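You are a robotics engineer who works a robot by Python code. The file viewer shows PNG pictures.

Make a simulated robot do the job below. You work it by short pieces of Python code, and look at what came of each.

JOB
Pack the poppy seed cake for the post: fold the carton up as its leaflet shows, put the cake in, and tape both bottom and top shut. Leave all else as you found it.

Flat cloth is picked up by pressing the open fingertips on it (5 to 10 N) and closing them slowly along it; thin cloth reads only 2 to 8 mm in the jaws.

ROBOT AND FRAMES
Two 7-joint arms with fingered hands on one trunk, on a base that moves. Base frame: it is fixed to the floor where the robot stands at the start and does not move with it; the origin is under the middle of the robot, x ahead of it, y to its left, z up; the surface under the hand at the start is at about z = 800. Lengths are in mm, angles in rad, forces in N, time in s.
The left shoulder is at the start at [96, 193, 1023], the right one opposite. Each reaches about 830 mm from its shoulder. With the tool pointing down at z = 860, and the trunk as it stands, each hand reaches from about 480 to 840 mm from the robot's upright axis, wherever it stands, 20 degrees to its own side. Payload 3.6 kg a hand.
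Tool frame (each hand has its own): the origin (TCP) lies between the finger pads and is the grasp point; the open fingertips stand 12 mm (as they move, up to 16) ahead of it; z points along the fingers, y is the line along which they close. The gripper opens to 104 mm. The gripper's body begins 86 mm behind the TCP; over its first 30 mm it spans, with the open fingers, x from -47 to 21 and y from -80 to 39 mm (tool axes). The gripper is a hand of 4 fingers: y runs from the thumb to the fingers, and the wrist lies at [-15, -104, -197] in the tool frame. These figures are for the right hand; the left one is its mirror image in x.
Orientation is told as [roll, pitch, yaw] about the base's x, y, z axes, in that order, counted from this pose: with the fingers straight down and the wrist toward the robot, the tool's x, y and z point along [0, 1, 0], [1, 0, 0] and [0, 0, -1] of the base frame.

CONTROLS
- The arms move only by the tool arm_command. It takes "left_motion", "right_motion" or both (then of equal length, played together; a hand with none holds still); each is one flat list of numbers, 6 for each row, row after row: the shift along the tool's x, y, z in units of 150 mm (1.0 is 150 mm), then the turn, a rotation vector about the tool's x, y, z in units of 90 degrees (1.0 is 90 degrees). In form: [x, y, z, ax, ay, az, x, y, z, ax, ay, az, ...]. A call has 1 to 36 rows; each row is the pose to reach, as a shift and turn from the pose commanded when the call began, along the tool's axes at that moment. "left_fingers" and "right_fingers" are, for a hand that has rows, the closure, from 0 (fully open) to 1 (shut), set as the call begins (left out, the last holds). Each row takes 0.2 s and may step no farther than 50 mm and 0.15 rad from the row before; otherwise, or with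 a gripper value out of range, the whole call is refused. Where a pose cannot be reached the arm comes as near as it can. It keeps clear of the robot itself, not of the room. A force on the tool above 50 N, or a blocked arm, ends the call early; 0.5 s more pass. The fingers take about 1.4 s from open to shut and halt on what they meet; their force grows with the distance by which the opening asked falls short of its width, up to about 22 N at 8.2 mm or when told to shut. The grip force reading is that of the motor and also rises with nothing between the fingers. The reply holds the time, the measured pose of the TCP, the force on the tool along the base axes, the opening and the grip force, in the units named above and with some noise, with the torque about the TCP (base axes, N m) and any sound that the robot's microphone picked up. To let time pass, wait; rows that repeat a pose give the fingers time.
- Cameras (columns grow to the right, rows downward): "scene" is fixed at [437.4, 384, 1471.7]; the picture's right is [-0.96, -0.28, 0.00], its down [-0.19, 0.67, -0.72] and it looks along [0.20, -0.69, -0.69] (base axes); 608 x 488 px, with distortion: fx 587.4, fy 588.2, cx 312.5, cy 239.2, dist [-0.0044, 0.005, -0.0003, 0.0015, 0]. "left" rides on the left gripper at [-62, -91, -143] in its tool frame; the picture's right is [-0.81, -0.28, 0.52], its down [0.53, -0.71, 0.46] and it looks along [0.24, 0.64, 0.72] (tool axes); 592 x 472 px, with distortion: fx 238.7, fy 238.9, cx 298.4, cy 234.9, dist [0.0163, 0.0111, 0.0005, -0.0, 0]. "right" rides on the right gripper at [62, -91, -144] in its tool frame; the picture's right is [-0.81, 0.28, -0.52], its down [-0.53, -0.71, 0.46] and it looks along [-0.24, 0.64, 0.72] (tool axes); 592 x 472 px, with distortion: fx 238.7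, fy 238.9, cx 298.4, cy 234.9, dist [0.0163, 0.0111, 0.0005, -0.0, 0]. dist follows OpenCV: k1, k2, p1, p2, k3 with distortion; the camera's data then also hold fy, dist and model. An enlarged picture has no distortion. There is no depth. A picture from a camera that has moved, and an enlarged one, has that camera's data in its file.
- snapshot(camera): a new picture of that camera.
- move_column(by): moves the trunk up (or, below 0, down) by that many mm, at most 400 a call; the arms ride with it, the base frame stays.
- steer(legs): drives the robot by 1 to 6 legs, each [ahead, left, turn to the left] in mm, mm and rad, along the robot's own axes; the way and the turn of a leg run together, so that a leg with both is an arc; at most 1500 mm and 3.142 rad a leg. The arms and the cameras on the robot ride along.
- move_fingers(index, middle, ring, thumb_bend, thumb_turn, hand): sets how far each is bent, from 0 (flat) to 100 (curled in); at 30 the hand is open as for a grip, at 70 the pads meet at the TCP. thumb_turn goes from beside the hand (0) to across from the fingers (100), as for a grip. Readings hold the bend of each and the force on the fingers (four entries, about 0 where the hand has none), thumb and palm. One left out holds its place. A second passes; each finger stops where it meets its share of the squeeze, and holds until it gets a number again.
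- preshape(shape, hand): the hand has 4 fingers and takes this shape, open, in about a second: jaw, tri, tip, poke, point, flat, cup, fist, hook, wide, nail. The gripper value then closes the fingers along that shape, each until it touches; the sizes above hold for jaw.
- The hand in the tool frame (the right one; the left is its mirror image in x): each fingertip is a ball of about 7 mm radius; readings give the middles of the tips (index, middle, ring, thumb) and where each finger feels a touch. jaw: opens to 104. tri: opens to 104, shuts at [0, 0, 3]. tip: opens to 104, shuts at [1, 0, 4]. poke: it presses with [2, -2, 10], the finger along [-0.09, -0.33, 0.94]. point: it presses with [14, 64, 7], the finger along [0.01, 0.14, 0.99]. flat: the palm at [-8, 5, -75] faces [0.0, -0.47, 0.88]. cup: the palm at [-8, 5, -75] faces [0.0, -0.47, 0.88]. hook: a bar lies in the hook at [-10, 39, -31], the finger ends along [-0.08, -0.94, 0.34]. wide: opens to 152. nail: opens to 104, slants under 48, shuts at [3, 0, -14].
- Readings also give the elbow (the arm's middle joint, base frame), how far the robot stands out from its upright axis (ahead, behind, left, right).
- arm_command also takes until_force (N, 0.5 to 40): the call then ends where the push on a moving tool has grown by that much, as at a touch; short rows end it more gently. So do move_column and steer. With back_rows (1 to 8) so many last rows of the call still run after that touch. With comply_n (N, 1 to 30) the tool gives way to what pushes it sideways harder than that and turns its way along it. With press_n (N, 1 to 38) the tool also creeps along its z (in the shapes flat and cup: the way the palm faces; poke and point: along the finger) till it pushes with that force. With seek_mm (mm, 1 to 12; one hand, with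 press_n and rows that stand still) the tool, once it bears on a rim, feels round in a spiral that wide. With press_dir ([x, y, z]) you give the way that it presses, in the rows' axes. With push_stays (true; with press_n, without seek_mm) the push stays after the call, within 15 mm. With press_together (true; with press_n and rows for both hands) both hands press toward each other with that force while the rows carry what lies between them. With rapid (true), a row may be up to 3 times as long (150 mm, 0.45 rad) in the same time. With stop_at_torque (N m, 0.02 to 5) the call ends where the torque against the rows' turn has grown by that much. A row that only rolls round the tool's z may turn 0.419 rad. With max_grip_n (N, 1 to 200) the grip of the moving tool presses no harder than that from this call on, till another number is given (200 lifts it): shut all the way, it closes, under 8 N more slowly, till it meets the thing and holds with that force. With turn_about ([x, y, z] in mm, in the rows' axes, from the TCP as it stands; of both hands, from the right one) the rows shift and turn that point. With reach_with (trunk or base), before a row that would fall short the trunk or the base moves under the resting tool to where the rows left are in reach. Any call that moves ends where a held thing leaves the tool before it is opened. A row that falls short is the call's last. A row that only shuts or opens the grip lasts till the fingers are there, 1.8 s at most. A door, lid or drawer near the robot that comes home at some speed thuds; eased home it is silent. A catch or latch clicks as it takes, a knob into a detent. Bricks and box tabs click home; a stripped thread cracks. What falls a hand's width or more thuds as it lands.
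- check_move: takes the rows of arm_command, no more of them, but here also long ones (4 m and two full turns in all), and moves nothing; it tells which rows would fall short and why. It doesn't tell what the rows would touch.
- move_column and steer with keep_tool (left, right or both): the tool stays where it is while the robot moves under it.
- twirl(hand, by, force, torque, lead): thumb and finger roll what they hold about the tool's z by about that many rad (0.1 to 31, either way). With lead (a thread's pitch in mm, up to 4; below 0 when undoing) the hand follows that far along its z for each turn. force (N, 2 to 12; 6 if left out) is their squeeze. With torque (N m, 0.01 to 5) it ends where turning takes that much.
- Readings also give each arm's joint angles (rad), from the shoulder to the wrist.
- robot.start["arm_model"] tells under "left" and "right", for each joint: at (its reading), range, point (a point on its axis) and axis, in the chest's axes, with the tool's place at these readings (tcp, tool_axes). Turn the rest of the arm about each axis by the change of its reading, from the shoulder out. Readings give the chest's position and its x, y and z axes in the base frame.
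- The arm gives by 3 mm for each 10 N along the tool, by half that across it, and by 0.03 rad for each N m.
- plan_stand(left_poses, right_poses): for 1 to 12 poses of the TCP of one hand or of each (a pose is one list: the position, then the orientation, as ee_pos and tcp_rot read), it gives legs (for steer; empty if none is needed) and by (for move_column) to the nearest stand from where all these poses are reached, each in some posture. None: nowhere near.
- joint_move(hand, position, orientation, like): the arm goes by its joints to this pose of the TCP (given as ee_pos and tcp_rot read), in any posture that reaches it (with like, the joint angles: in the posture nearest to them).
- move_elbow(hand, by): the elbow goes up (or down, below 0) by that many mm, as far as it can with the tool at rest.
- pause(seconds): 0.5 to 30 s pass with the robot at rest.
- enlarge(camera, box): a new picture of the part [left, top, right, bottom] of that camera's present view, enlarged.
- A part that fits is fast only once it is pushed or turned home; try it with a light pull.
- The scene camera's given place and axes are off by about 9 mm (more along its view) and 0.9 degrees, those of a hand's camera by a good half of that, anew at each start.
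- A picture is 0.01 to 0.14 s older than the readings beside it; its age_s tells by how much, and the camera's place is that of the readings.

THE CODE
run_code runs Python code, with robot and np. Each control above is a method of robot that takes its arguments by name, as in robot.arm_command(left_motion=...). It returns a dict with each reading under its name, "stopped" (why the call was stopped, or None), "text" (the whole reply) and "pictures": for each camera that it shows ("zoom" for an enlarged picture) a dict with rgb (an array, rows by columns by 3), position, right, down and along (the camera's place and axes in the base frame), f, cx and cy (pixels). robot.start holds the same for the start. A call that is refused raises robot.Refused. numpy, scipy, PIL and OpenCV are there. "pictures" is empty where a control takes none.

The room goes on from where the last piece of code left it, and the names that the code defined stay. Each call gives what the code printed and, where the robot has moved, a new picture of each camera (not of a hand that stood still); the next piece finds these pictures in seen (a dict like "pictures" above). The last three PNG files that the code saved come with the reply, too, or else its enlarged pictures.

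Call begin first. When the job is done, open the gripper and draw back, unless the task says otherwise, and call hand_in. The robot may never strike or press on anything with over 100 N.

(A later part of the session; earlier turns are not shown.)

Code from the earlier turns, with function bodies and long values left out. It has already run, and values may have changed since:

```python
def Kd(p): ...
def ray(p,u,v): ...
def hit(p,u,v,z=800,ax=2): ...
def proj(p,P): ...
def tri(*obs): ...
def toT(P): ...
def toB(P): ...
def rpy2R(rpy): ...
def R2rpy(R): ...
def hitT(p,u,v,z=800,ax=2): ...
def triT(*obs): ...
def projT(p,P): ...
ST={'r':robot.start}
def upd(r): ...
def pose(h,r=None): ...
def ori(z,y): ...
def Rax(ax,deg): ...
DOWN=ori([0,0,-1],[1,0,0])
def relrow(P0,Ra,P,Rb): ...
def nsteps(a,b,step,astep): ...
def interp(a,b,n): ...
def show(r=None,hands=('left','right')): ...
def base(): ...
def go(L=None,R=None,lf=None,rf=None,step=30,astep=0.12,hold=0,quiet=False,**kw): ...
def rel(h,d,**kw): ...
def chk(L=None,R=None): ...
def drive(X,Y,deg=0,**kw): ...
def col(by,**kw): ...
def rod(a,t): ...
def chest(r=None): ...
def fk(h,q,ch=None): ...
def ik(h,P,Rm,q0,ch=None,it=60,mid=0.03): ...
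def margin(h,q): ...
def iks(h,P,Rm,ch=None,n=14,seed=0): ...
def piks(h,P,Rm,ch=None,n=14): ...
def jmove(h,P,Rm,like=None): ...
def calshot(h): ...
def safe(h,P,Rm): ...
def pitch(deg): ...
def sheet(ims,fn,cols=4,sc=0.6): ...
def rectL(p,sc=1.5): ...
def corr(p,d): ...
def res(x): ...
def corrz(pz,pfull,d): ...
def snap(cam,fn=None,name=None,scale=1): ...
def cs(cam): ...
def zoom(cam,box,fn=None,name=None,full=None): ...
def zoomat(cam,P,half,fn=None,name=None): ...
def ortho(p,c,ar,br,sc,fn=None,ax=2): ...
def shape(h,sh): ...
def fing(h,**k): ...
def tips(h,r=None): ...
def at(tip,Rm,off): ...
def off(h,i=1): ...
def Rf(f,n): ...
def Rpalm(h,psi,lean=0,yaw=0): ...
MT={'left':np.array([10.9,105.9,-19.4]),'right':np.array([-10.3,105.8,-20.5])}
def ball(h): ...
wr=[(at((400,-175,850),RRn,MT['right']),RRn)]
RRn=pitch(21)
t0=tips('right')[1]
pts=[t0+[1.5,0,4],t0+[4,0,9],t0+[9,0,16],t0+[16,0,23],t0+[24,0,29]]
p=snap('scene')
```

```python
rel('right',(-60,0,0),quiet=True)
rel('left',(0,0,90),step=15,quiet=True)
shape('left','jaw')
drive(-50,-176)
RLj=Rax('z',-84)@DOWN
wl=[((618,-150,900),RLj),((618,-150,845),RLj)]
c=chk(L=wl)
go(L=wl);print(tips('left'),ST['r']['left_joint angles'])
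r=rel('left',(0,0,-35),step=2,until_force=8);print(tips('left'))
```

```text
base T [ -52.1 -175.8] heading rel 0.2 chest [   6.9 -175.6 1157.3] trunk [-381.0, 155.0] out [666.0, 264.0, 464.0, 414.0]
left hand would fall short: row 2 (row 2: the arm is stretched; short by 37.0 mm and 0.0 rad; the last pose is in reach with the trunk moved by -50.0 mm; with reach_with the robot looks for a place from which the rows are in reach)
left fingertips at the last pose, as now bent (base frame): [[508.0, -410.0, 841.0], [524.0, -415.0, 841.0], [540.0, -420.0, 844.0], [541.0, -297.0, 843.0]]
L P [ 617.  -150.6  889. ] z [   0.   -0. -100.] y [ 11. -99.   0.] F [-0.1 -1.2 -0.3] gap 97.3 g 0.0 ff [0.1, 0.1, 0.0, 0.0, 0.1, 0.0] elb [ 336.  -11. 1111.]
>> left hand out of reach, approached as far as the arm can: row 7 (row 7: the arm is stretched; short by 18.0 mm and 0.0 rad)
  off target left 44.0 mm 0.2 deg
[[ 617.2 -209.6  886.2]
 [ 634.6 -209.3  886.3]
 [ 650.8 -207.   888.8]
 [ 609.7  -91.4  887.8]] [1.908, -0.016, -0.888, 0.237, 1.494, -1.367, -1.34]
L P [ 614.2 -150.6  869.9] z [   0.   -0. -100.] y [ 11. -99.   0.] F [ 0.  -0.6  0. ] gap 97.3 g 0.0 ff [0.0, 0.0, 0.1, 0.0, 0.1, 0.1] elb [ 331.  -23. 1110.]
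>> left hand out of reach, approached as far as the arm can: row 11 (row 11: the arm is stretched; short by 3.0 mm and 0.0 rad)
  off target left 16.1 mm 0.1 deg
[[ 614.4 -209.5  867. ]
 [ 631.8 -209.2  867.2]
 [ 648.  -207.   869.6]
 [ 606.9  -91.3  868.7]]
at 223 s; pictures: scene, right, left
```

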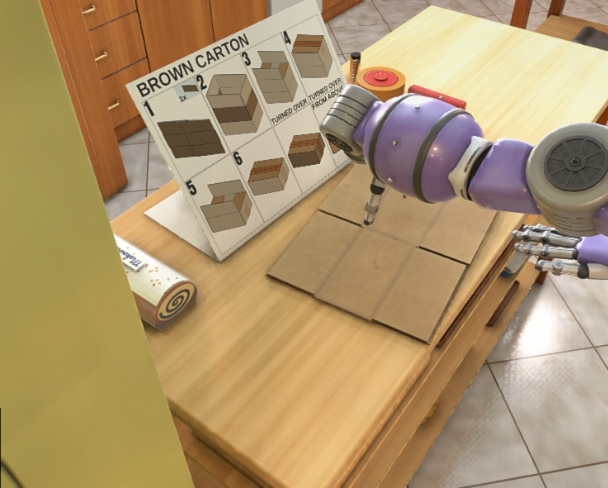

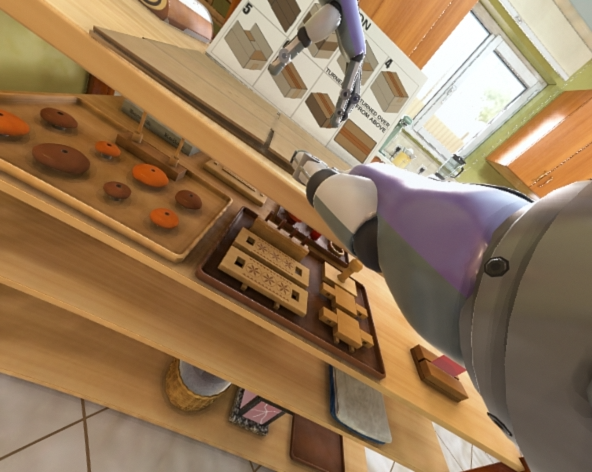

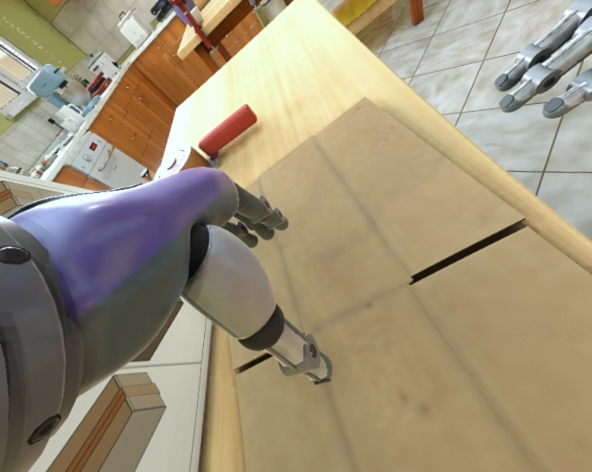

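```python
def gc(L=None,R=None,**kw):
    a={}
    for h,w in (('left',L),('right',R)):
        if w is None: continue
        if isinstance(w,tuple): w=[w]
        cur=pose(h);P_,R_=cur;rows=[]
        for P,Rm in w:
            P_=P_ if P is None else P;R_=R_ if Rm is None else Rm;rows.append(relrow(*cur,P_,R_))
        a[h+'_motion']=rows
    m=max(len(v) for v in a.values())
    a={k:[float(x) for row in (v+[v[-1]]*(m-len(v)))[:36] for x in row] for k,v in a.items()}
    t=robot.check_move(**a)['text']
    if 'every row is in reach' not in t:
        raise RuntimeError(t.split('fingertips at')[0])
    return go(L=L,R=R,**kw)
col(-100,keep_tool='both');show()
gc(L=((605,-150,840),RLj));print(ST['r']['left_joint angles'])
r=rel('left',(0,0,-30),step=2,until_force=9);print(tips('left'))
```

```text
base T [ -52.  -175.8] heading rel 0.2 chest [   8.4 -175.5 1146.6] trunk [-370.0, 167.0] out [713.0, 267.0, 260.0, 414.0]
L P [ 615.  -150.9  871.1] z [   0.   -0. -100.] y [ 11. -99.   0.] F [ 0.4 -0.   0.4] gap 97.3 g 0.0 ff [0.1, 0.1, 0.1, 0.1, 0.0, 0.1] elb [ 333.  -36. 1113.]
R P [ 321.4 -221.9  778.5] z [ 36.   0. -93.] y [93.  1. 36.] F [-0.4 -0.1 -0.3] gap 0.3 g 0.0 ff [0.1, 0.0, 0.1, 0.0, 0.0, 0.0] elb [ 195. -526.  930.]
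Traceback (most recent call last):
  File "code49", line 17, in <module>
    gc(L=((605,-150,840),RLj));print(ST['r']['left_joint angles'])
    ~~^^^^^^^^^^^^^^^^^^^^^^^^
  File "code49", line 14, in gc
    raise RuntimeError(t.split('fingertips at')[0])
RuntimeError: left hand would fall short: row 1 (row 1: joint 4 at its end (1 is at the shoulder); short by 11.0 mm and 0.0 rad; another posture of the arm reaches the last pose; with reach_with the robot looks for a place from which the rows are in reach)
left
at 226 s; pictures: scene
```

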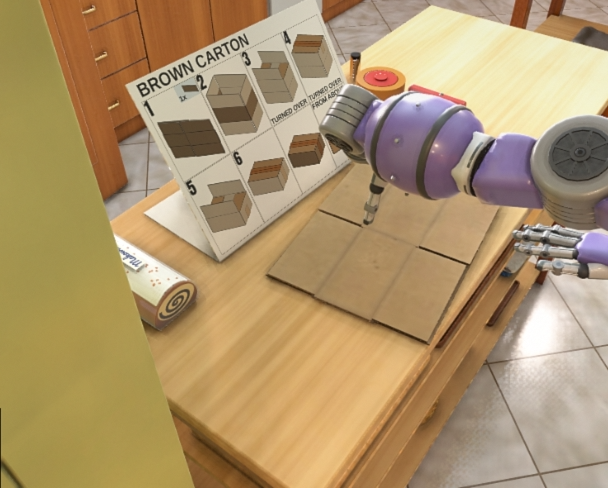

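```python
gc(L=((560,-120,930),RLj));print(ST['r']['left_joint angles'])
col(-90,keep_tool='both');show();print(ST['r']['left_joint angles'],ST['r']['right_joint angles'])
piks('left',(605,-150,815),RLj)
gc(L=((605,-150,840),RLj));print(ST['r']['left_joint angles'])
r=rel('left',(0,0,-30),step=2,until_force=9);print(tips('left'))
```

```text
Traceback (most recent call last):
  File "code50", line 1, in <module>
    gc(L=((560,-120,930),RLj));print(ST['r']['left_joint angles'])
    ~~^^^^^^^^^^^^^^^^^^^^^^^^
  File "code49", line 14, in gc
    raise RuntimeError(t.split('fingertips at')[0])
RuntimeError: left hand would fall short: row 1 (row 1: joint 4 at its end (1 is at the shoulder); short by 85.0 mm and 0.0 rad; another posture of the arm reaches the last pose; with reach_with the robot looks for a place from which the rows are in reach)
left
at 229 s; pictures: scene
```

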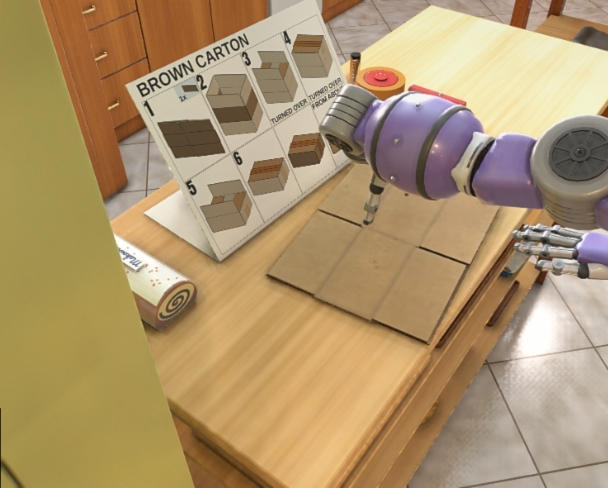

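```python
q0=np.array(ST['r']['left_joint angles']);print(q0.tolist())
qs=q0.copy();qs[3]=1.0;qs[1]+=0.3
q,e,_=ik('left',np.array([560,-120,940.]),RLj,qs,mid=0.0);print(q,e)
for t in np.linspace(0,1,6):print(fk('left',q0+(q-q0)*t)[0])
jmove('left',(560,-120,940),RLj,q)
col(-90,keep_tool='both');show();print(ST['r']['left_joint angles'],ST['r']['right_joint angles'])
piks('left',(605,-150,815),RLj);
```

```text
[1.97, -0.086, -0.984, 0.052, 1.611, -1.349, -1.443]
[ 1.8  0.4 -1.   1.1  1.6 -1.4 -0.9] 1.807460501531804e-05
[ 615.5 -151.6  869.5]
[ 621.3 -148.   888.3]
[ 618.5 -142.5  905.5]
[ 607.1 -135.9  920.2]
[ 587.4 -128.3  931.9]
[ 560. -120.  940.]
L P [ 560. -120.  940.] z [  -0.   -0. -100.] y [  10. -100.    0.] F [-0.4 -0.5 -0.3] gap 97.3 g 0.1 ff [0.1, 0.0, 0.0, 0.1, 0.1, 0.1] elb [ 315.  113. 1065.]
[1.806, 0.389, -0.96, 1.115, 1.585, -1.449, -0.859]
base T [ -52.  -175.8] heading rel 0.2 chest [  13.4 -175.1 1110.6] trunk [-329.0, 207.0] out [670.0, 278.0, 371.0, 408.0]
L P [ 560.9 -119.1  941.2] z [   0.   -0. -100.] y [ 10. -99.   0.] F [-0.1  0.1 -0.2] gap 97.3 g 0.1 ff [0.0, 0.0, 0.0, 0.0, 0.1, 0.0] elb [ 324.  116. 1048.]
R P [ 320.4 -223.4  779.7] z [ 36.   0. -93.] y [93.  1. 36.] F [ 0.3 -0.4  0.3] gap 0.3 g 0.0 ff [0.0, 0.0, 0.1, 0.1, 0.0, 0.0] elb [ 208. -521.  896.]
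[1.902, 0.4, -0.949, 1.147, 1.611, -1.496, -0.803] [1.292, 0.602, -1.674, 2.489, -0.368, -1.887, 1.534]
left [2.01, 0.19, -1.65, 0.63, -0.95, 1.12, 1.92] m 0.59 elb [ 339.   49. 1058.] wr [ 609.  -45. 1012.]
left [1.84, 0.15, -1.04, 0.63, -1.55, 1.3, 1.99] m 0.56 elb [ 332.   41. 1021.] wr [ 609.  -45. 1012.]
left [1.77, 0.1, -0.73, 0.63, 1.3, -1.4, -1.17] m 0.5 elb [ 329.   28. 1006.] wr [ 609.  -45. 1012.]
at 234 s; pictures: scene, left
```

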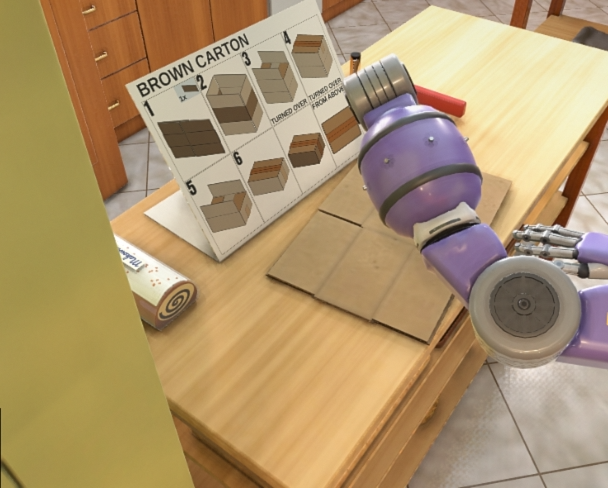

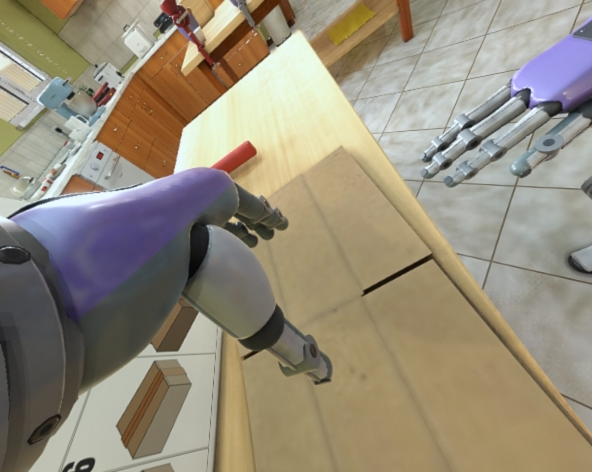

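```python
drive(-52,-176,-15,keep_tool='both');show();print(ST['r']['left_joint angles'],ST['r']['right_joint angles'])
gc(L=[((605,-150,900),RLj),((605,-150,840),RLj)]);print(ST['r']['left_joint angles'])
r=rel('left',(0,0,-30),step=2,until_force=9);print(tips('left'))
```

```text
base T [ -51.6 -173.5] heading rel -15.2 chest [  11.2 -193.  1109.1] trunk [-330.0, 207.0] out [634.0, 278.0, 486.0, 349.0]
L P [ 559.4 -120.5  939.7] z [   0.   -0. -100.] y [ 10. -99.   0.] F [-0.5 -0.2 -0.4] gap 97.3 g 0.0 ff [0.0, 0.1, 0.1, 0.1, 0.1, 0.0] elb [ 342.  143. 1033.]
R P [ 320.2 -223.1  778.9] z [ 36.   0. -93.] y [93.  1. 36.] F [-0.9  0.4  0.4] gap 0.3 g 0.1 ff [0.0, 0.1, 0.0, 0.0, 0.0, 0.0] elb [ 157. -526.  883.]
[1.756, 0.838, -0.822, 1.459, 1.663, -1.477, -0.677] [1.353, 0.386, -1.682, 2.354, -0.278, -1.745, 1.415]
L P [ 604.9 -150.4  840.4] z [   0.   -0. -100.] y [ 10. -99.   0.] F [1.1 0.4 0.2] gap 97.3 g 0.1 ff [0.1, 0.0, 0.1, 0.1, 0.0, 0.0] elb [354.  93. 995.]
[1.67, 0.653, -0.864, 1.154, 1.56, -1.344, -0.895]
L P [ 605.6 -150.2  824.8] z [   0.   -2. -100.] y [ 10. -99.   1.] F [-0.7  0.1  2.7] gap 97.6 g 0.0 ff [0.0, 2.6, 0.1, 0.0, 0.0, 0.0] elb [351.  88. 988.]
STOPPED: stopped in row 13 (left hand): the force on the tool changed by as much as was asked; the commanded pose now lies on the row's line, as far along as the tool got
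  off target left 14.4 mm 0.7 deg
[[ 605.7 -209.2  822.8]
 [ 622.4 -207.8  821.7]
 [ 639.3 -206.7  825.3]
 [ 598.5  -91.   822.8]]
at 244 s; pictures: scene, left
```

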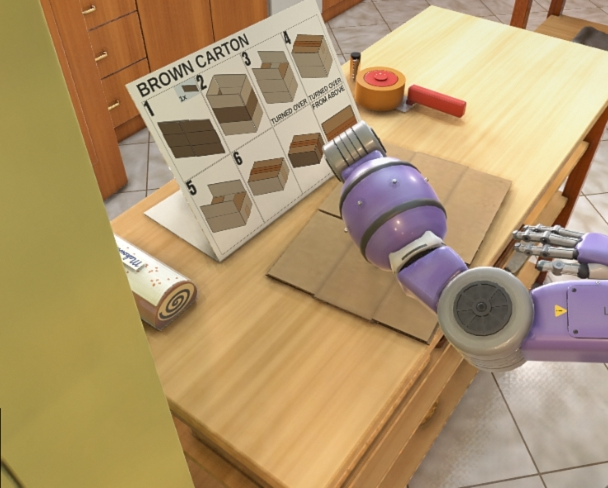

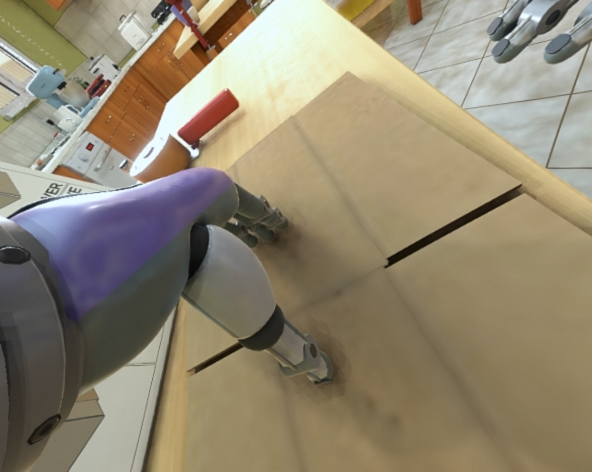

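```python
rel('right',(-20,0,0),quiet=True)
r=rel('left',(0,0,-4),step=1,hold=3)
P,R=pose('left')
r=go(L=(P+[-40,2,0],Rax('z',-6)@R),step=3,astep=0.01,hold=2)
p=snap('left');ortho(p,812,(380,750),(-420,80),2,'a.png');print(tips('left'))
```

```text
L P [ 605.7 -150.3  823.5] z [   0.   -1. -100.] y [ 10. -99.   1.] F [-1.2 -0.1  9.1] gap 97.5 g 0.1 ff [0.0, 7.7, 0.0, 0.1, 0.0, 0.1] elb [356.  90. 984.]
L P [ 566.8 -148.4  824.4] z [   0.   -2. -100.] y [   1. -100.    2.] F [2.3 0.7 8.2] gap 97.1 g 0.2 ff [0.0, 8.2, 0.0, 0.0, 0.1, 0.0] elb [338. 114. 977.]
[[ 561.3 -207.1  822.6]
 [ 578.4 -206.3  821.4]
 [ 595.  -207.8  825.3]
 [ 565.3  -88.8  822.1]]
at 252 s; pictures: scene, right, left, a.png
```

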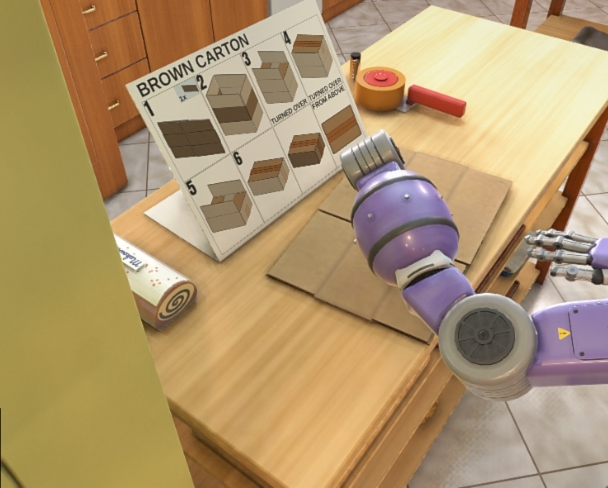

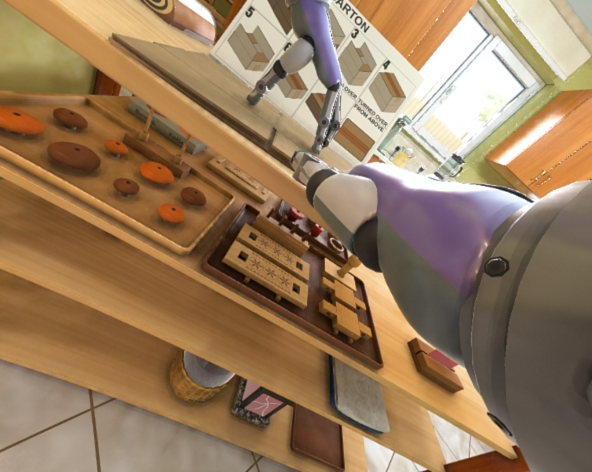

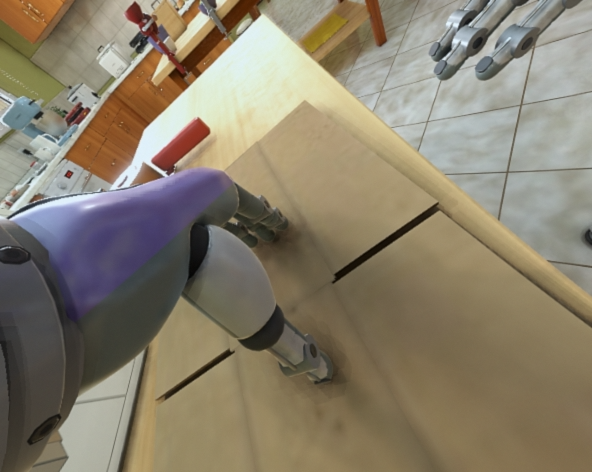

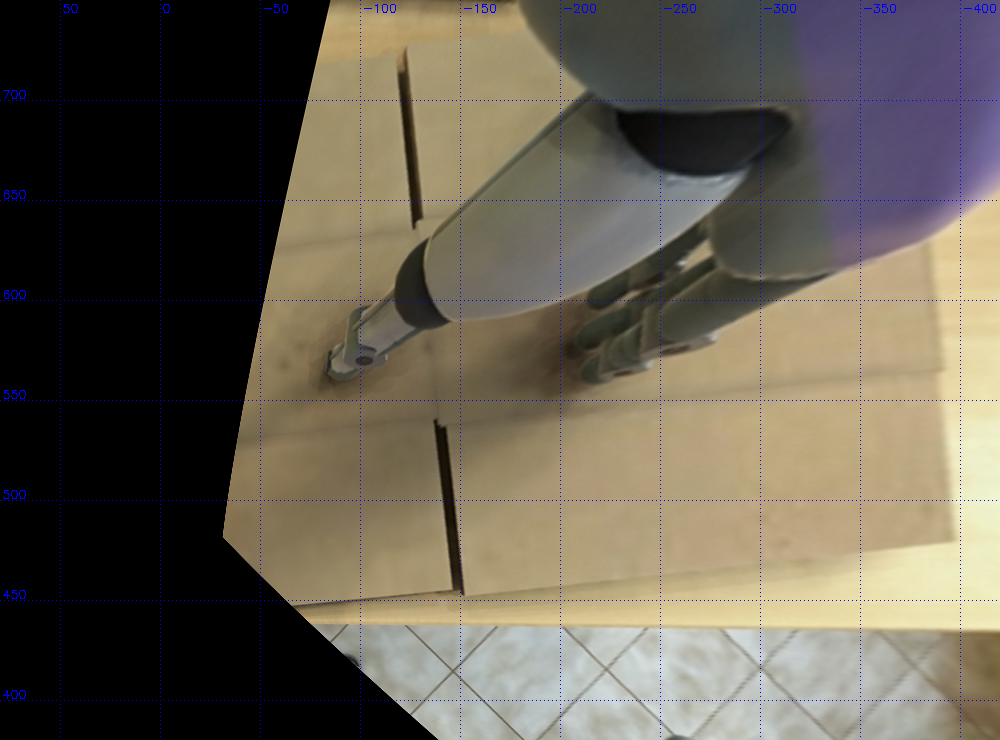

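```python
rel('left',(0,0,60),step=10,quiet=True)
shape('left','flat')
RLh=Rax('z',-64)@pitch(14)
gc(L=[(at((605,-185,880),RLh,MT['left']),RLh),(at((605,-185,835),RLh,MT['left']),RLh)]);print(tips('left'))
r=rel('left',(0,0,-30),step=2,until_force=5);print(tips('left'))
r=rel('left',(0,0,-6),step=1,hold=3);print(tips('left'))
def turn_about(h,C,dR,d=(0,0,0)):
    P,R=pose(h);C=np.array(C,float);return (C+dR@(P-C)+np.array(d,float),dR@R)
r=go(L=turn_about('left',(595,-185,812),Rax('z',-6),(-40,0,0)),step=3,astep=0.01,hold=2)
p=snap('left');ortho(p,812,(380,750),(-420,80),2,'a.png');print(tips('left'))
```

```text
L P [552.6 -99.2 789.3] z [ 10. -22. -97.] y [ 43. -87.  24.] F [-0.2 -0.3 -0.1] gap 0.0 g 0.0 ff [0.0, 0.0, 0.1, 0.0, 0.0, 0.0] elb [261. 199. 959.]
[[ 580.5 -181.   832.4]
 [ 606.4 -181.9  834.3]
 [ 621.9 -164.8  836.2]
 [ 536.2 -156.1  848.6]]
L P [ 551.3 -101.6  770.9] z [ 11. -24. -97.] y [ 43. -87.  26.] F [0.8 0.6 3.4] gap 96.0 g 0.1 ff [0.2, 2.5, 0.3, 0.0, 0.0, 0.0] elb [255. 200. 949.]
STOPPED: stopped in row 13 (left hand): the force on the tool changed by as much as was asked; the commanded pose now lies on the row's line, as far along as the tool got
  off target left 11.9 mm 1.0 deg
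[[ 578.3 -182.4  819.9]
 [ 603.2 -185.3  819. ]
 [ 620.1 -166.3  819.4]
 [ 534.4 -157.6  830.9]]
L P [ 554.5 -100.7  770.2] z [ 12. -24. -96.] y [ 42. -87.  27.] F [-0.4 -0.3  7.8] gap 0.0 g 0.1 ff [0.5, 7.0, 0.9, 0.1, 0.0, 0.0] elb [256. 199. 950.]
  off target left 6.3 mm 0.7 deg
[[ 581.9 -184.5  820.4]
 [ 607.2 -184.3  818.2]
 [ 622.1 -164.   819.5]
 [ 536.7 -156.5  830.2]]
L P [523.8 -98.3 769.1] z [  9. -25. -96.] y [ 34. -90.  27.] F [3.  0.3 8.5] gap 0.0 g 0.1 ff [1.2, 7.8, 0.1, 0.0, 0.1, 0.1] elb [245. 213. 951.]
[[ 542.8 -183.3  818.5]
 [ 567.4 -184.7  817.1]
 [ 584.9 -168.9  818.4]
 [ 501.3 -151.9  829.5]]
at 268 s; pictures: scene, left, a.png
```

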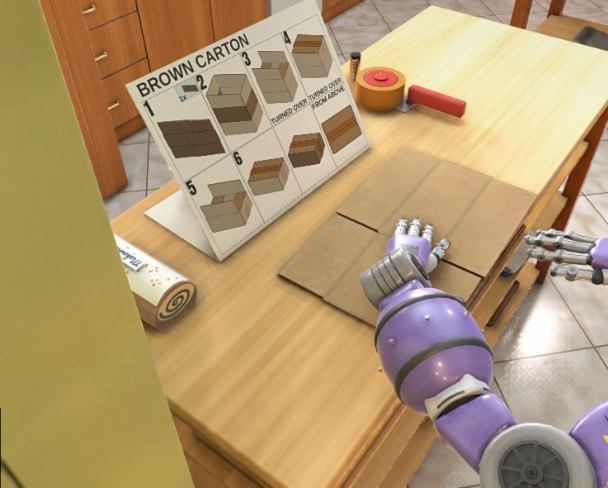

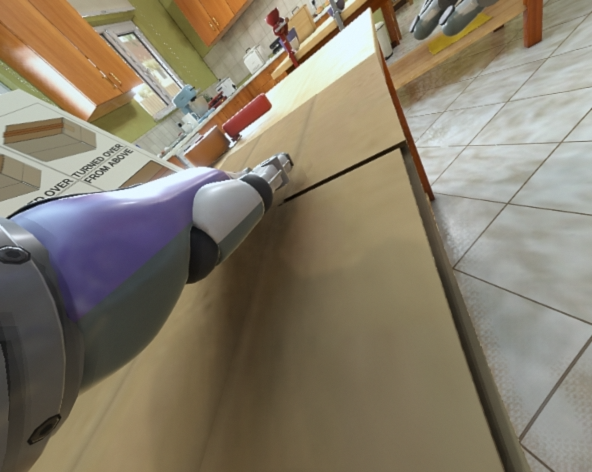

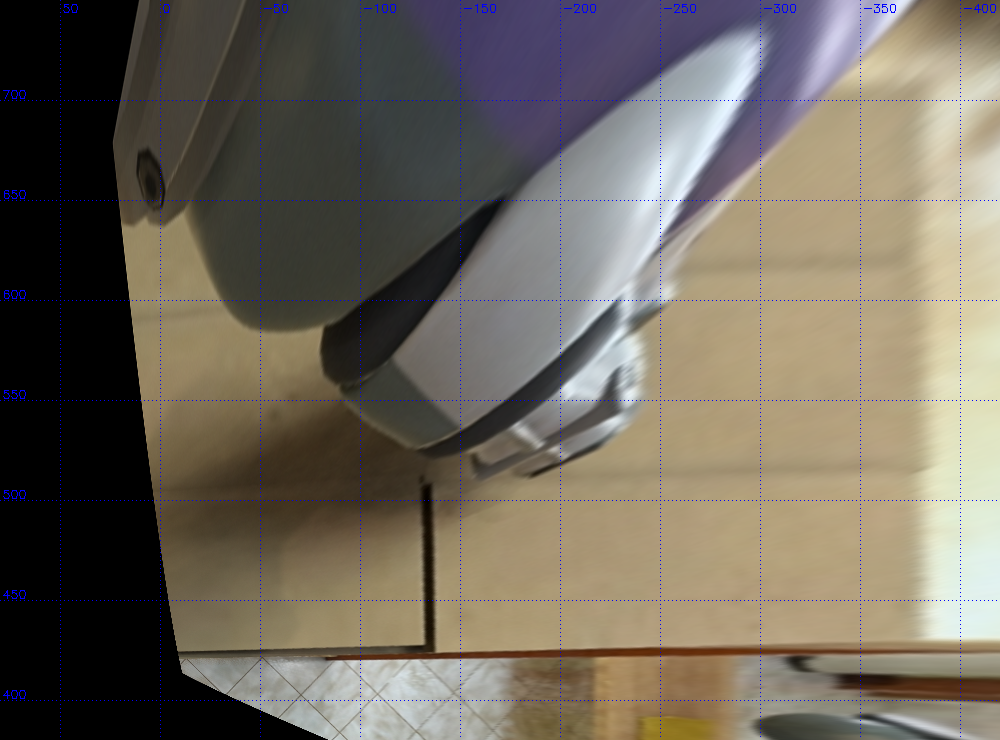

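```python
rel('left',(0,0,110),step=12,quiet=True)
gc(R=[((330,-330,860),pitch(15)),((400,-420,930),Rax('z',20)@pitch(10))],quiet=True)
gc(L=((400,-20,900),Rax('z',-25)@pitch(15)),quiet=True)
drive(-60,-215,12);show()
RRh=Rax('z',75)@pitch(12);RLn=pitch(21)
wr=[(at((590,-200,900),RRh,MT['right']),RRh),(at((590,-200,840),RRh,MT['right']),RRh)]
wl=[(at((395,-165,880),RLn,MT['left']),RLn),(at((395,-168,815),RLn,MT['left']),RLn)]
piks('right',*wr[-1]);piks('left',*wl[-1])
gc(L=wl,R=wr);print(ST['r']['left_joint angles'],ST['r']['right_joint angles']);print(tips('left'),tips('right'))
```

```text
Traceback (most recent call last):
  File "code55", line 2, in <module>
    gc(R=[((330,-330,860),pitch(15)),((400,-420,930),Rax('z',20)@pitch(10))],quiet=True)
    ~~^^^^^^^^^^^^^^^^^^^^^^^^^^^^^^^^^^^^^^^^^^^^^^^^^^^^^^^^^^^^^^^^^^^^^^^^^^^^^^^^^^
  File "code49", line 14, in gc
    raise RuntimeError(t.split('fingertips at')[0])
RuntimeError: right hand would fall short: row 1, 2 (row 1: joint 4 at its end (1 is at the shoulder); short by 86.0 mm and 0.07 rad; another posture of the arm reaches the last pose; with reach_with the robot looks for a place from which the rows are in reach)
right
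at 270 s; pictures: scene, left
```

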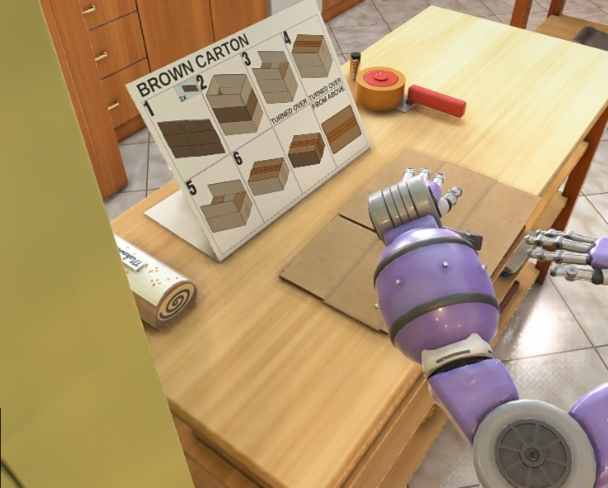

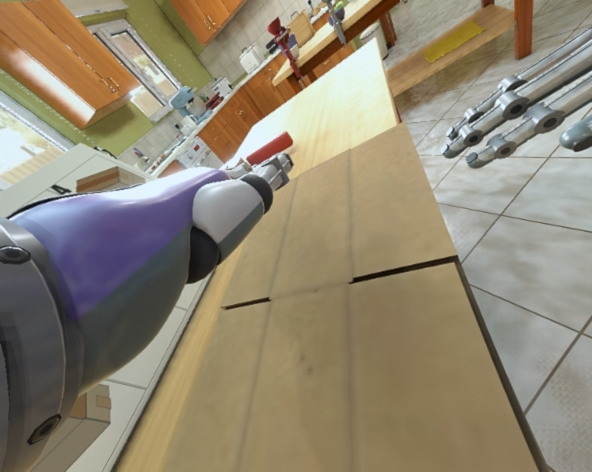

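```python
gc(L=((500,0,900),Rax('z',-35)@pitch(15)),quiet=True)
gc(R=[((350,-260,810),pitch(20)),((440,-400,890),Rax('z',20)@pitch(12))],quiet=True)
col(50)
drive(-70,-215,12);show()
RRh=Rax('z',75)@pitch(12);RLn=pitch(21)
wr=[(at((590,-200,900),RRh,MT['right']),RRh),(at((590,-200,840),RRh,MT['right']),RRh)]
wl=[(at((420,-120,900),RLn,MT['left']),RLn),(at((400,-168,850),RLn,MT['left']),RLn),(at((400,-168,815),RLn,MT['left']),RLn)]
piks('right',*wr[-1]);piks('left',*wl[-1])
gc(L=wl,R=wr);print(ST['r']['left_joint angles'],ST['r']['right_joint angles']);print(tips('left'),tips('right'))
```

```text
base T [ -51.6 -173.5] heading rel -15.2 chest [   4.1 -191.3 1154.3] trunk [-379.0, 157.0] out [638.0, 265.0, 572.0, 479.0]
base T [ -65.2 -217.5] heading rel 12.2 chest [ -13.6 -203.9 1154.7] trunk [-378.0, 158.0] out [638.0, 265.0, 572.0, 479.0]
L P [340.  191.5 952.1] z [ 26.  -4. -96.] y [ 96. -13.  26.] F [ 0.3 -0.3 -0.6] gap 0.0 g 0.0 ff [0.0, 0.1, 0.1, 0.0, 0.1, 0.0] elb [ -87.  297. 1175.]
R P [ 472.2 -189.   941.5] z [ 14.  15. -98.] y [66. 72. 21.] F [ 0.2 -0.  -0.3] gap 0.3 g 0.0 ff [0.0, 0.1, 0.0, 0.1, 0.0, 0.0] elb [ 278. -555. 1011.]
right [1.38, 0.82, -0.95, 1.25, 1.83, -0.94, -1.06] m 1.03 elb [ 271. -555. 1007.] wr [ 532. -435.  969.]
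right [1.34, 0.8, -0.87, 1.25, -1.36, 0.98, 2.09] m 0.91 elb [ 268. -552.  999.] wr [ 532. -435.  969.]
right [1.83, 0.89, -1.74, 1.25, -0.71, 0.67, 1.84] m 0.83 elb [ 298. -562. 1083.] wr [ 532. -435.  969.]
right [1.13, 0.53, -0.27, 1.25, 1.33, -1.32, -1.05] m 0.69 elb [ 251. -498.  937.] wr [ 532. -435.  969.]
left [0.26, 0.1, -0.8, 2.16, -0.66, -1.03, 0.6] m 0.35 elb [-100.  -16.  838.] wr [ 140. -164.  906.]
left [0.65, 0.35, -1.18, 2.16, 2.54, 1.33, -2.11] m 0.32 elb [ -6.  79. 847.] wr [ 140. -164.  906.]
left [2.09, -0.19, -2.56, 2.16, -2.86, 1.67, -0.49] m 0.0 elb [ 275.  -22. 1119.] wr [ 140. -164.  906.]
Traceback (most recent call last):
  File "code56", line 9, in <module>
    gc(L=wl,R=wr);print(ST['r']['left_joint angles'],ST['r']['right_joint angles']);print(tips('left'),tips('right'))
    ~~^^^^^^^^^^^
  File "code49", line 14, in gc
    raise RuntimeError(t.split('fingertips at')[0])
RuntimeError: left hand would fall short: row 1 (row 1: joint 4 at its end (1 is at the shoulder); short by 171.0 mm and 0.087 rad; another posture of the arm reaches the last pose; with reach_with the robot looks for a place from which the rows are in reach)
left
at 278 s; pictures: scene, right, left
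```

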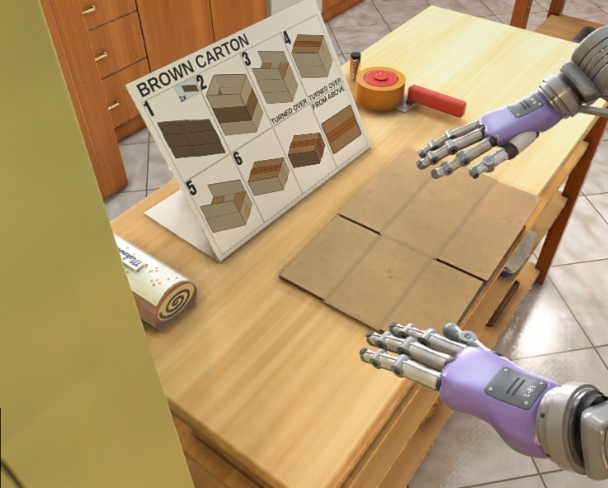

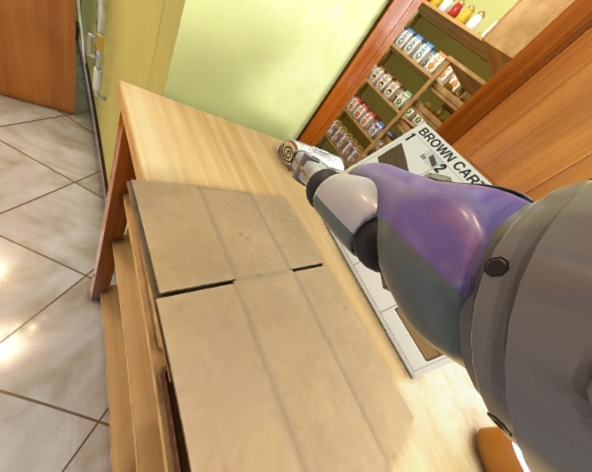

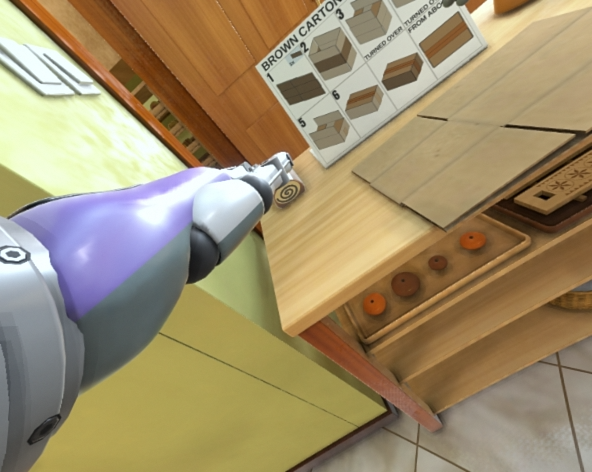

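```python
drive(-70,-290,10);show()
gc(R=wr[0])
wl=[((420,60,900),Rax('z',-8)@pitch(18)),(at((490,-120,900),RLn,MT['left']),RLn),(at((440,-168,860),RLn,MT['left']),RLn),(at((400,-168,835),RLn,MT['left']),RLn),(at((400,-168,812),RLn,MT['left']),RLn)]
gc(R=(wr[0][0]+[0,-120,0],None),quiet=True)
gc(L=wl);print(ST['r']['left_joint angles'],ST['r']['right_joint angles'])
gc(R=wr);print(tips('left'),tips('right'))
```

```text
base T [ -75.  -288.7] heading rel 10.0 chest [ -16.1 -277.9 1154.9] trunk [-378.0, 158.0] out [638.0, 265.0, 573.0, 478.0]
L P [351.4 105.3 950.1] z [ 26.  -5. -96.] y [ 95. -16.  26.] F [-0.2  1.   0.3] gap 0.0 g 0.1 ff [0.1, 0.0, 0.1, 0.0, 0.1, 0.0] elb [ -71.  224. 1176.]
R P [ 467.3 -279.9  939.8] z [ 15.  15. -98.] y [69. 70. 21.] F [-0.3  0.2 -1.1] gap 0.3 g 0.1 ff [0.1, 0.0, 0.0, 0.1, 0.1, 0.0] elb [ 259. -641. 1013.]
R P [ 555.5 -294.7  858.1] z [  5.  20. -98.] y [25. 94. 21.] F [-0.1  0.7  0.7] gap 0.3 g 0.1 ff [0.0, 0.0, 0.0, 0.0, 0.1, 0.1] elb [ 286. -586. 1005.]
L P [ 310.  -179.5  757.4] z [ 36.   0. -93.] y [93.  0. 36.] F [-0.7  0.2  0.3] gap 0.0 g 0.1 ff [0.1, 0.1, 0.0, 0.0, 0.0, 0.0] elb [-46.  54. 865.]
[0.51, 0.539, -0.927, 2.267, -0.499, -1.166, 0.977] [1.398, 0.827, -0.757, 1.272, 1.77, -1.157, -1.018]
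R P [ 553.6 -293.2  797.1] z [  6.  20. -98.] y [25. 95. 21.] F [-0.3 -0.1  0.2] gap 0.3 g 0.1 ff [0.0, 0.1, 0.0, 0.0, 0.1, 0.0] elb [ 277. -579.  984.]
[[ 390.2 -190.9  814.9]
 [ 401.8 -168.2  812.3]
 [ 392.5 -147.2  814.8]
 [ 346.4 -219.7  821.4]] [[ 564.5 -206.5  836.5]
 [ 589.7 -199.2  837.9]
 [ 608.1 -215.3  840.2]
 [ 526.2 -238.8  855.3]]
at 289 s; pictures: scene, right, left
```

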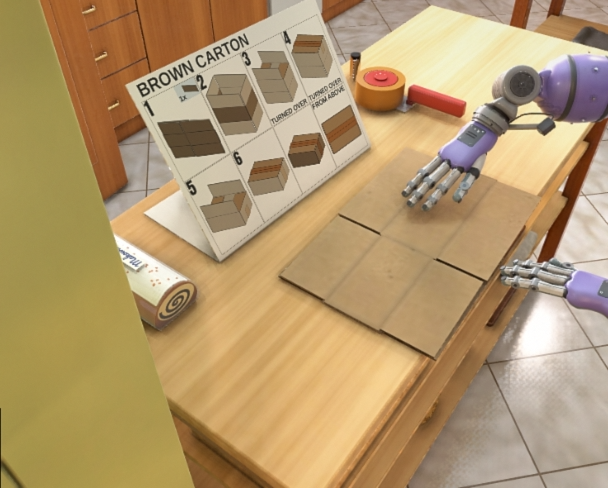

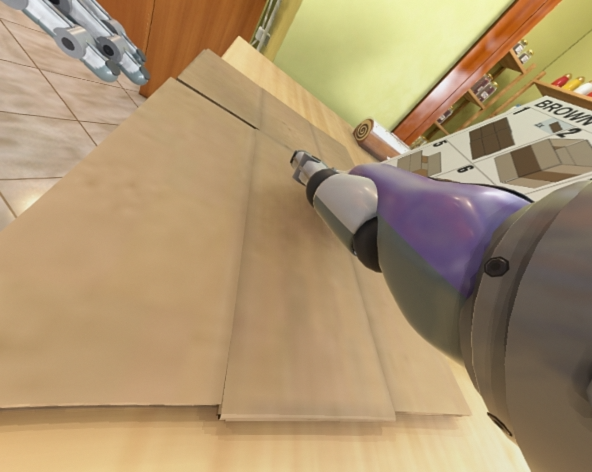

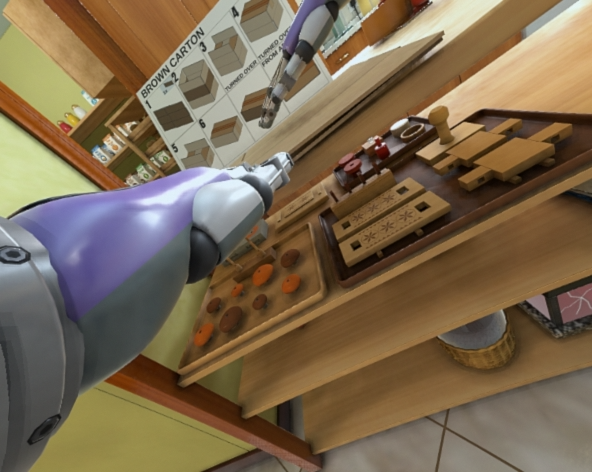

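```python
r=rel('right',(0,0,-30),step=2,until_force=5,quiet=True)
r=rel('right',(0,0,-8),step=1,hold=3);print(tips('right')[:3].ravel())
t=tips('left')[1]
rel('left',(412-t[0],-172-t[1],807.5-t[2]),step=3,hold=3);print(tips('left')[1])
t=tips('left')[1]
r=rel('left',(420-t[0],0,807.5-t[2]),step=1,until_force=2.0);print(tips('left')[1])
a=zoomat('right',(422,-172,808),30,'a.png');c=zoomat('left',(424,-240,808),45,'c.png')
```

```text
R P [ 554.1 -290.5  772.6] z [  7.  23. -97.] y [25. 94. 24.] F [-0.6 -1.3  8.7] gap 96.2 g 0.0 ff [1.4, 7.8, 0.4, 0.0, 0.1, 0.0] elb [ 273. -569.  966.]
  off target right 6.0 mm 0.9 deg
[ 565.2 -203.1  820.   590.3 -198.3  818.4  607.9 -213.7  820.9]
L P [ 320.2 -182.9  752.2] z [ 37.  -0. -93.] y [93.  0. 37.] F [-4.3  0.9  0.2] gap 0.0 g 0.0 ff [0.0, 4.5, 0.0, 0.0, 0.0, 0.1] elb [-38.  48. 862.]
[ 411.5 -171.2  808. ]
L P [ 321.4 -184.2  752.7] z [ 37.   0. -93.] y [93.  1. 37.] F [-2.1 -0.  -0.3] gap 0.0 g 0.0 ff [0.1, 2.2, 0.0, 0.0, 0.1, 0.0] elb [-37.  47. 862.]
STOPPED: stopped in row 4 (left hand): the force on the tool changed by as much as was asked; the commanded pose now lies on the row's line, as far along as the tool got
  off target left 7.5 mm 0.4 deg
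[ 413.1 -173.   811.2]
at 299 s; pictures: scene, right, left, a.png, c.png
```

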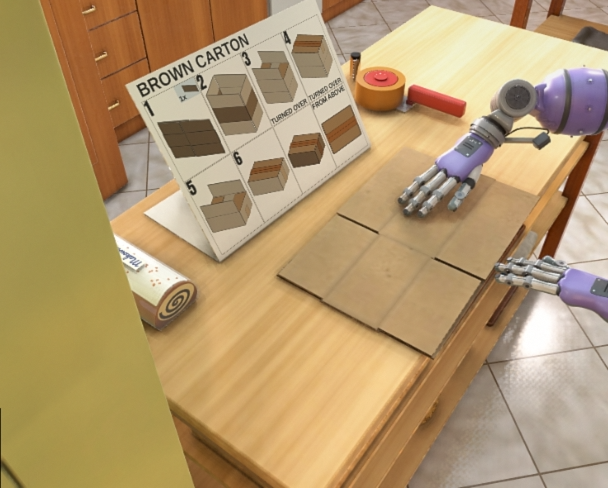

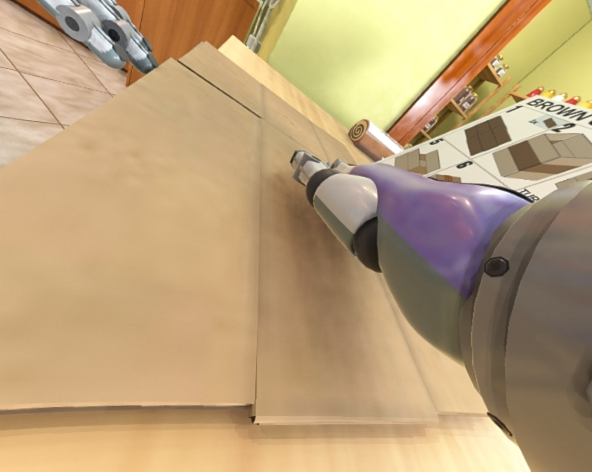

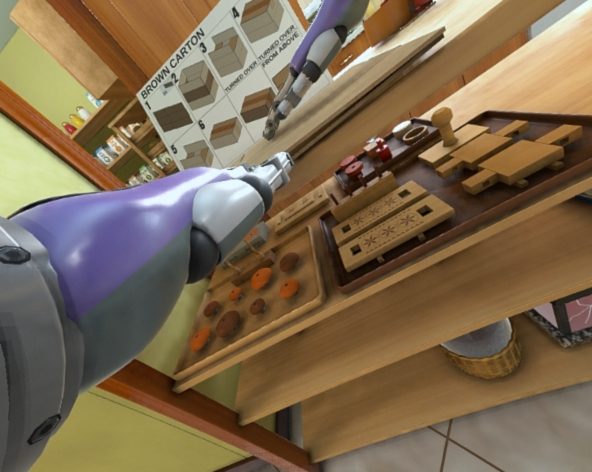

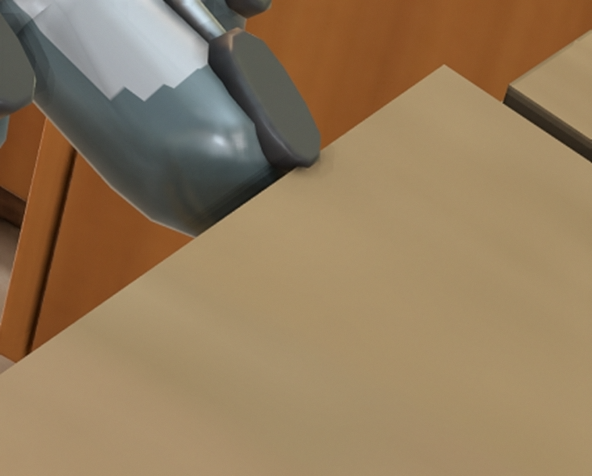

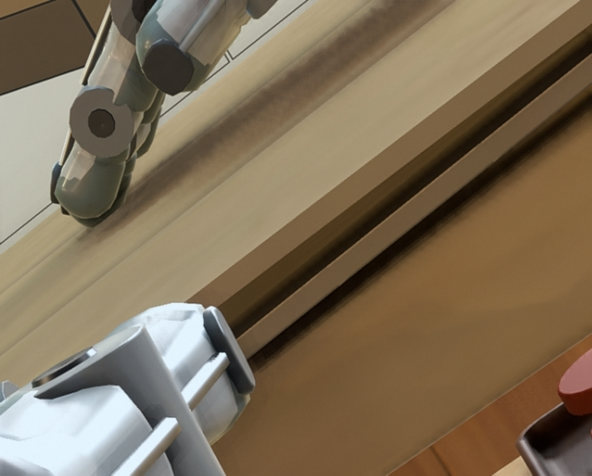

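```python
print('flap corner',hitT(a,444,65,z=811),hitT(a,444,65,z=813))
rel('left',(-10,0,0),step=2,hold=2,quiet=True)
t=tips('left')[1];print(t,ST['r']['left_fingertips'][1])
rel('left',(406-t[0],0,805-t[2]),step=2,hold=4);print(tips('left')[1],ST['r']['left_fingertips'][1])
a=zoomat('right',(418,-172,808),30,'a.png');c=zoomat('left',(420,-240,808),45,'c.png');b=zoomat('scene',(420,-160,808),35,'b.png')
```

```text
flap corner [ 419.4 -124.4  811. ] [ 420.5 -131.1  813. ]
[ 403.3 -173.5  807.8] [10.0, 106.7, -19.6]
L P [ 315.2 -182.5  749.9] z [ 36.   0. -93.] y [93. -0. 36.] F [-0.3 -0.3 -0.2] gap 0.0 g 0.1 ff [0.0, 0.1, 0.0, 0.0, 0.1, 0.0] elb [-42.  50. 865.]
[ 407.4 -172.6  807. ] [10.0, 106.7, -19.6]
at 303 s; pictures: scene, left, a.png, c.png, b.png
```

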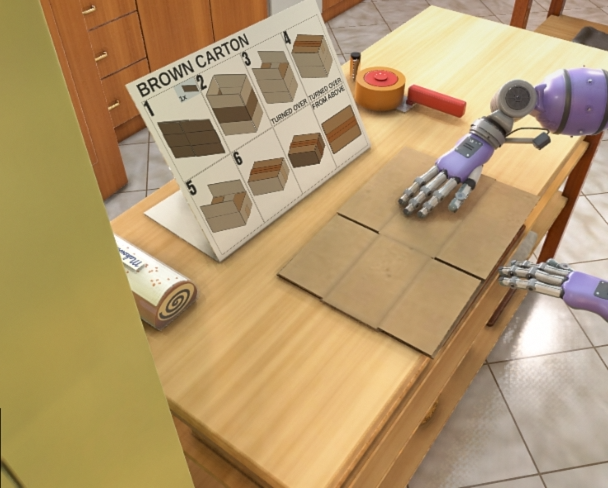

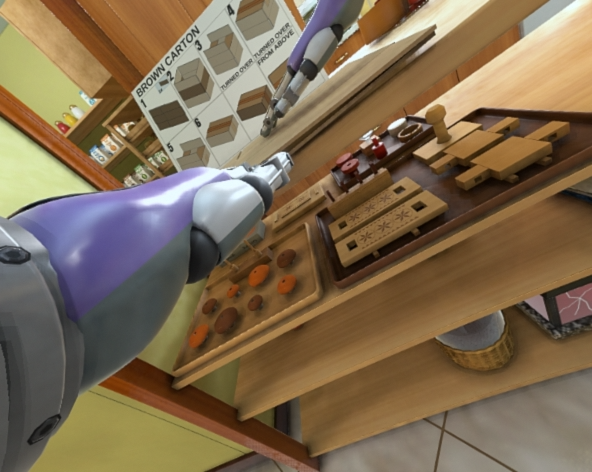

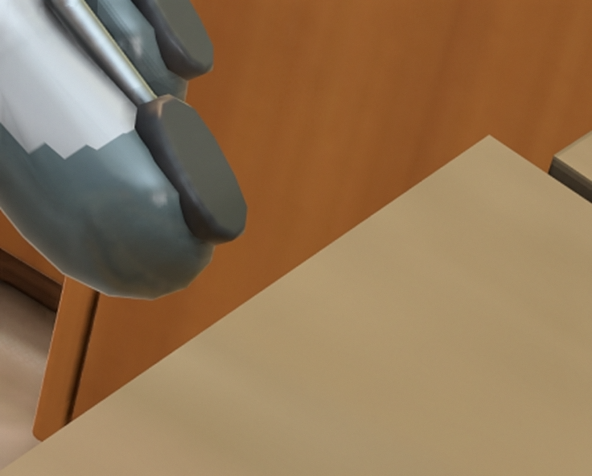

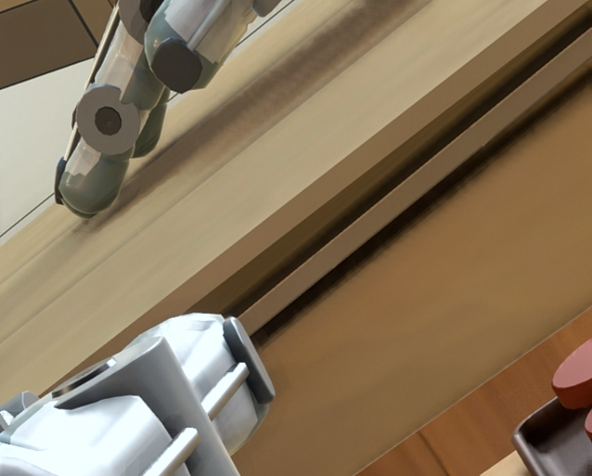

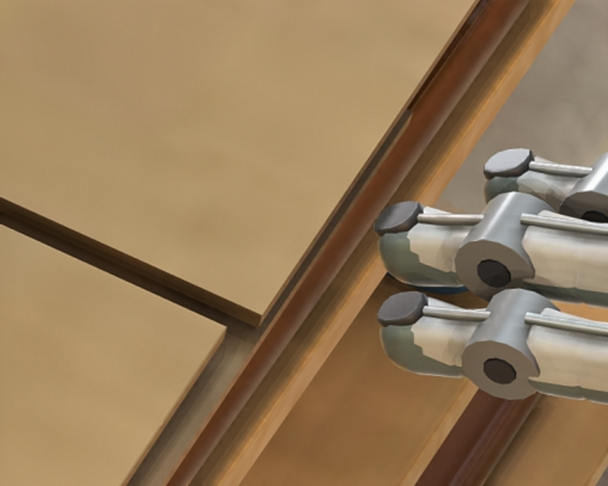

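```python
print('corner',triT((a,489,135),(b,261,316)),'nail front',triT((a,238,232),(b,376,225)),'nail back',triT((a,160,97),(b,421,205)))
print([hitT(c,*uv,z=421,ax=0) for uv in [(280,218),(280,237),(320,268),(320,284)]])
print(tips('left')[1])
```

```text
corner (array([ 420.4, -135.7,  811.8]), [0.7, 0.7]) nail front (array([ 413.9, -173.7,  806.8]), [0.8, 0.8]) nail back (array([ 408.2, -176.5,  813.1]), [1.0, 1.0])
[array([ 421. , -239.3,  812. ]), array([ 421. , -237.8,  809.9]), array([ 421., -240.,  803.]), array([ 421. , -238.7,  801.1])]
[ 407.4 -172.6  807. ]
at 303 s; pictures: none, as the robot has not moved
```

```python
t=tips('left')[1]
rel('left',(0,-228-t[1],805.5-t[2]),step=8,hold=4);print(tips('left')[1])
t=tips('left')[1]
r=rel('left',(419-t[0],0,805.8-t[2]),step=1,until_force=2.5);print(tips('left')[1])
a=zoomat('right',(420,-228,808),35,'a.png');b=zoomat('scene',(420,-210,808),35,'b.png')
```

```text
L P [ 314.2 -240.5  747.3] z [ 36.   0. -93.] y [93. -0. 36.] F [0.3 0.2 0.1] gap 0.0 g 0.1 ff [0.0, 0.0, 0.1, 0.0, 0.0, 0.0] elb [-34.  -3. 844.]
[ 406.4 -230.7  804.4]
L P [ 326.5 -239.5  750.2] z [ 36.   0. -93.] y [93. -0. 36.] F [ 0.9 -0.1 -2.3] gap 0.0 g 0.1 ff [0.0, 0.8, 0.0, 0.0, 0.0, 0.0] elb [-26.  -5. 839.]
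[ 418.  -228.4  805.5]
at 308 s; pictures: scene, left, a.png, b.png
```

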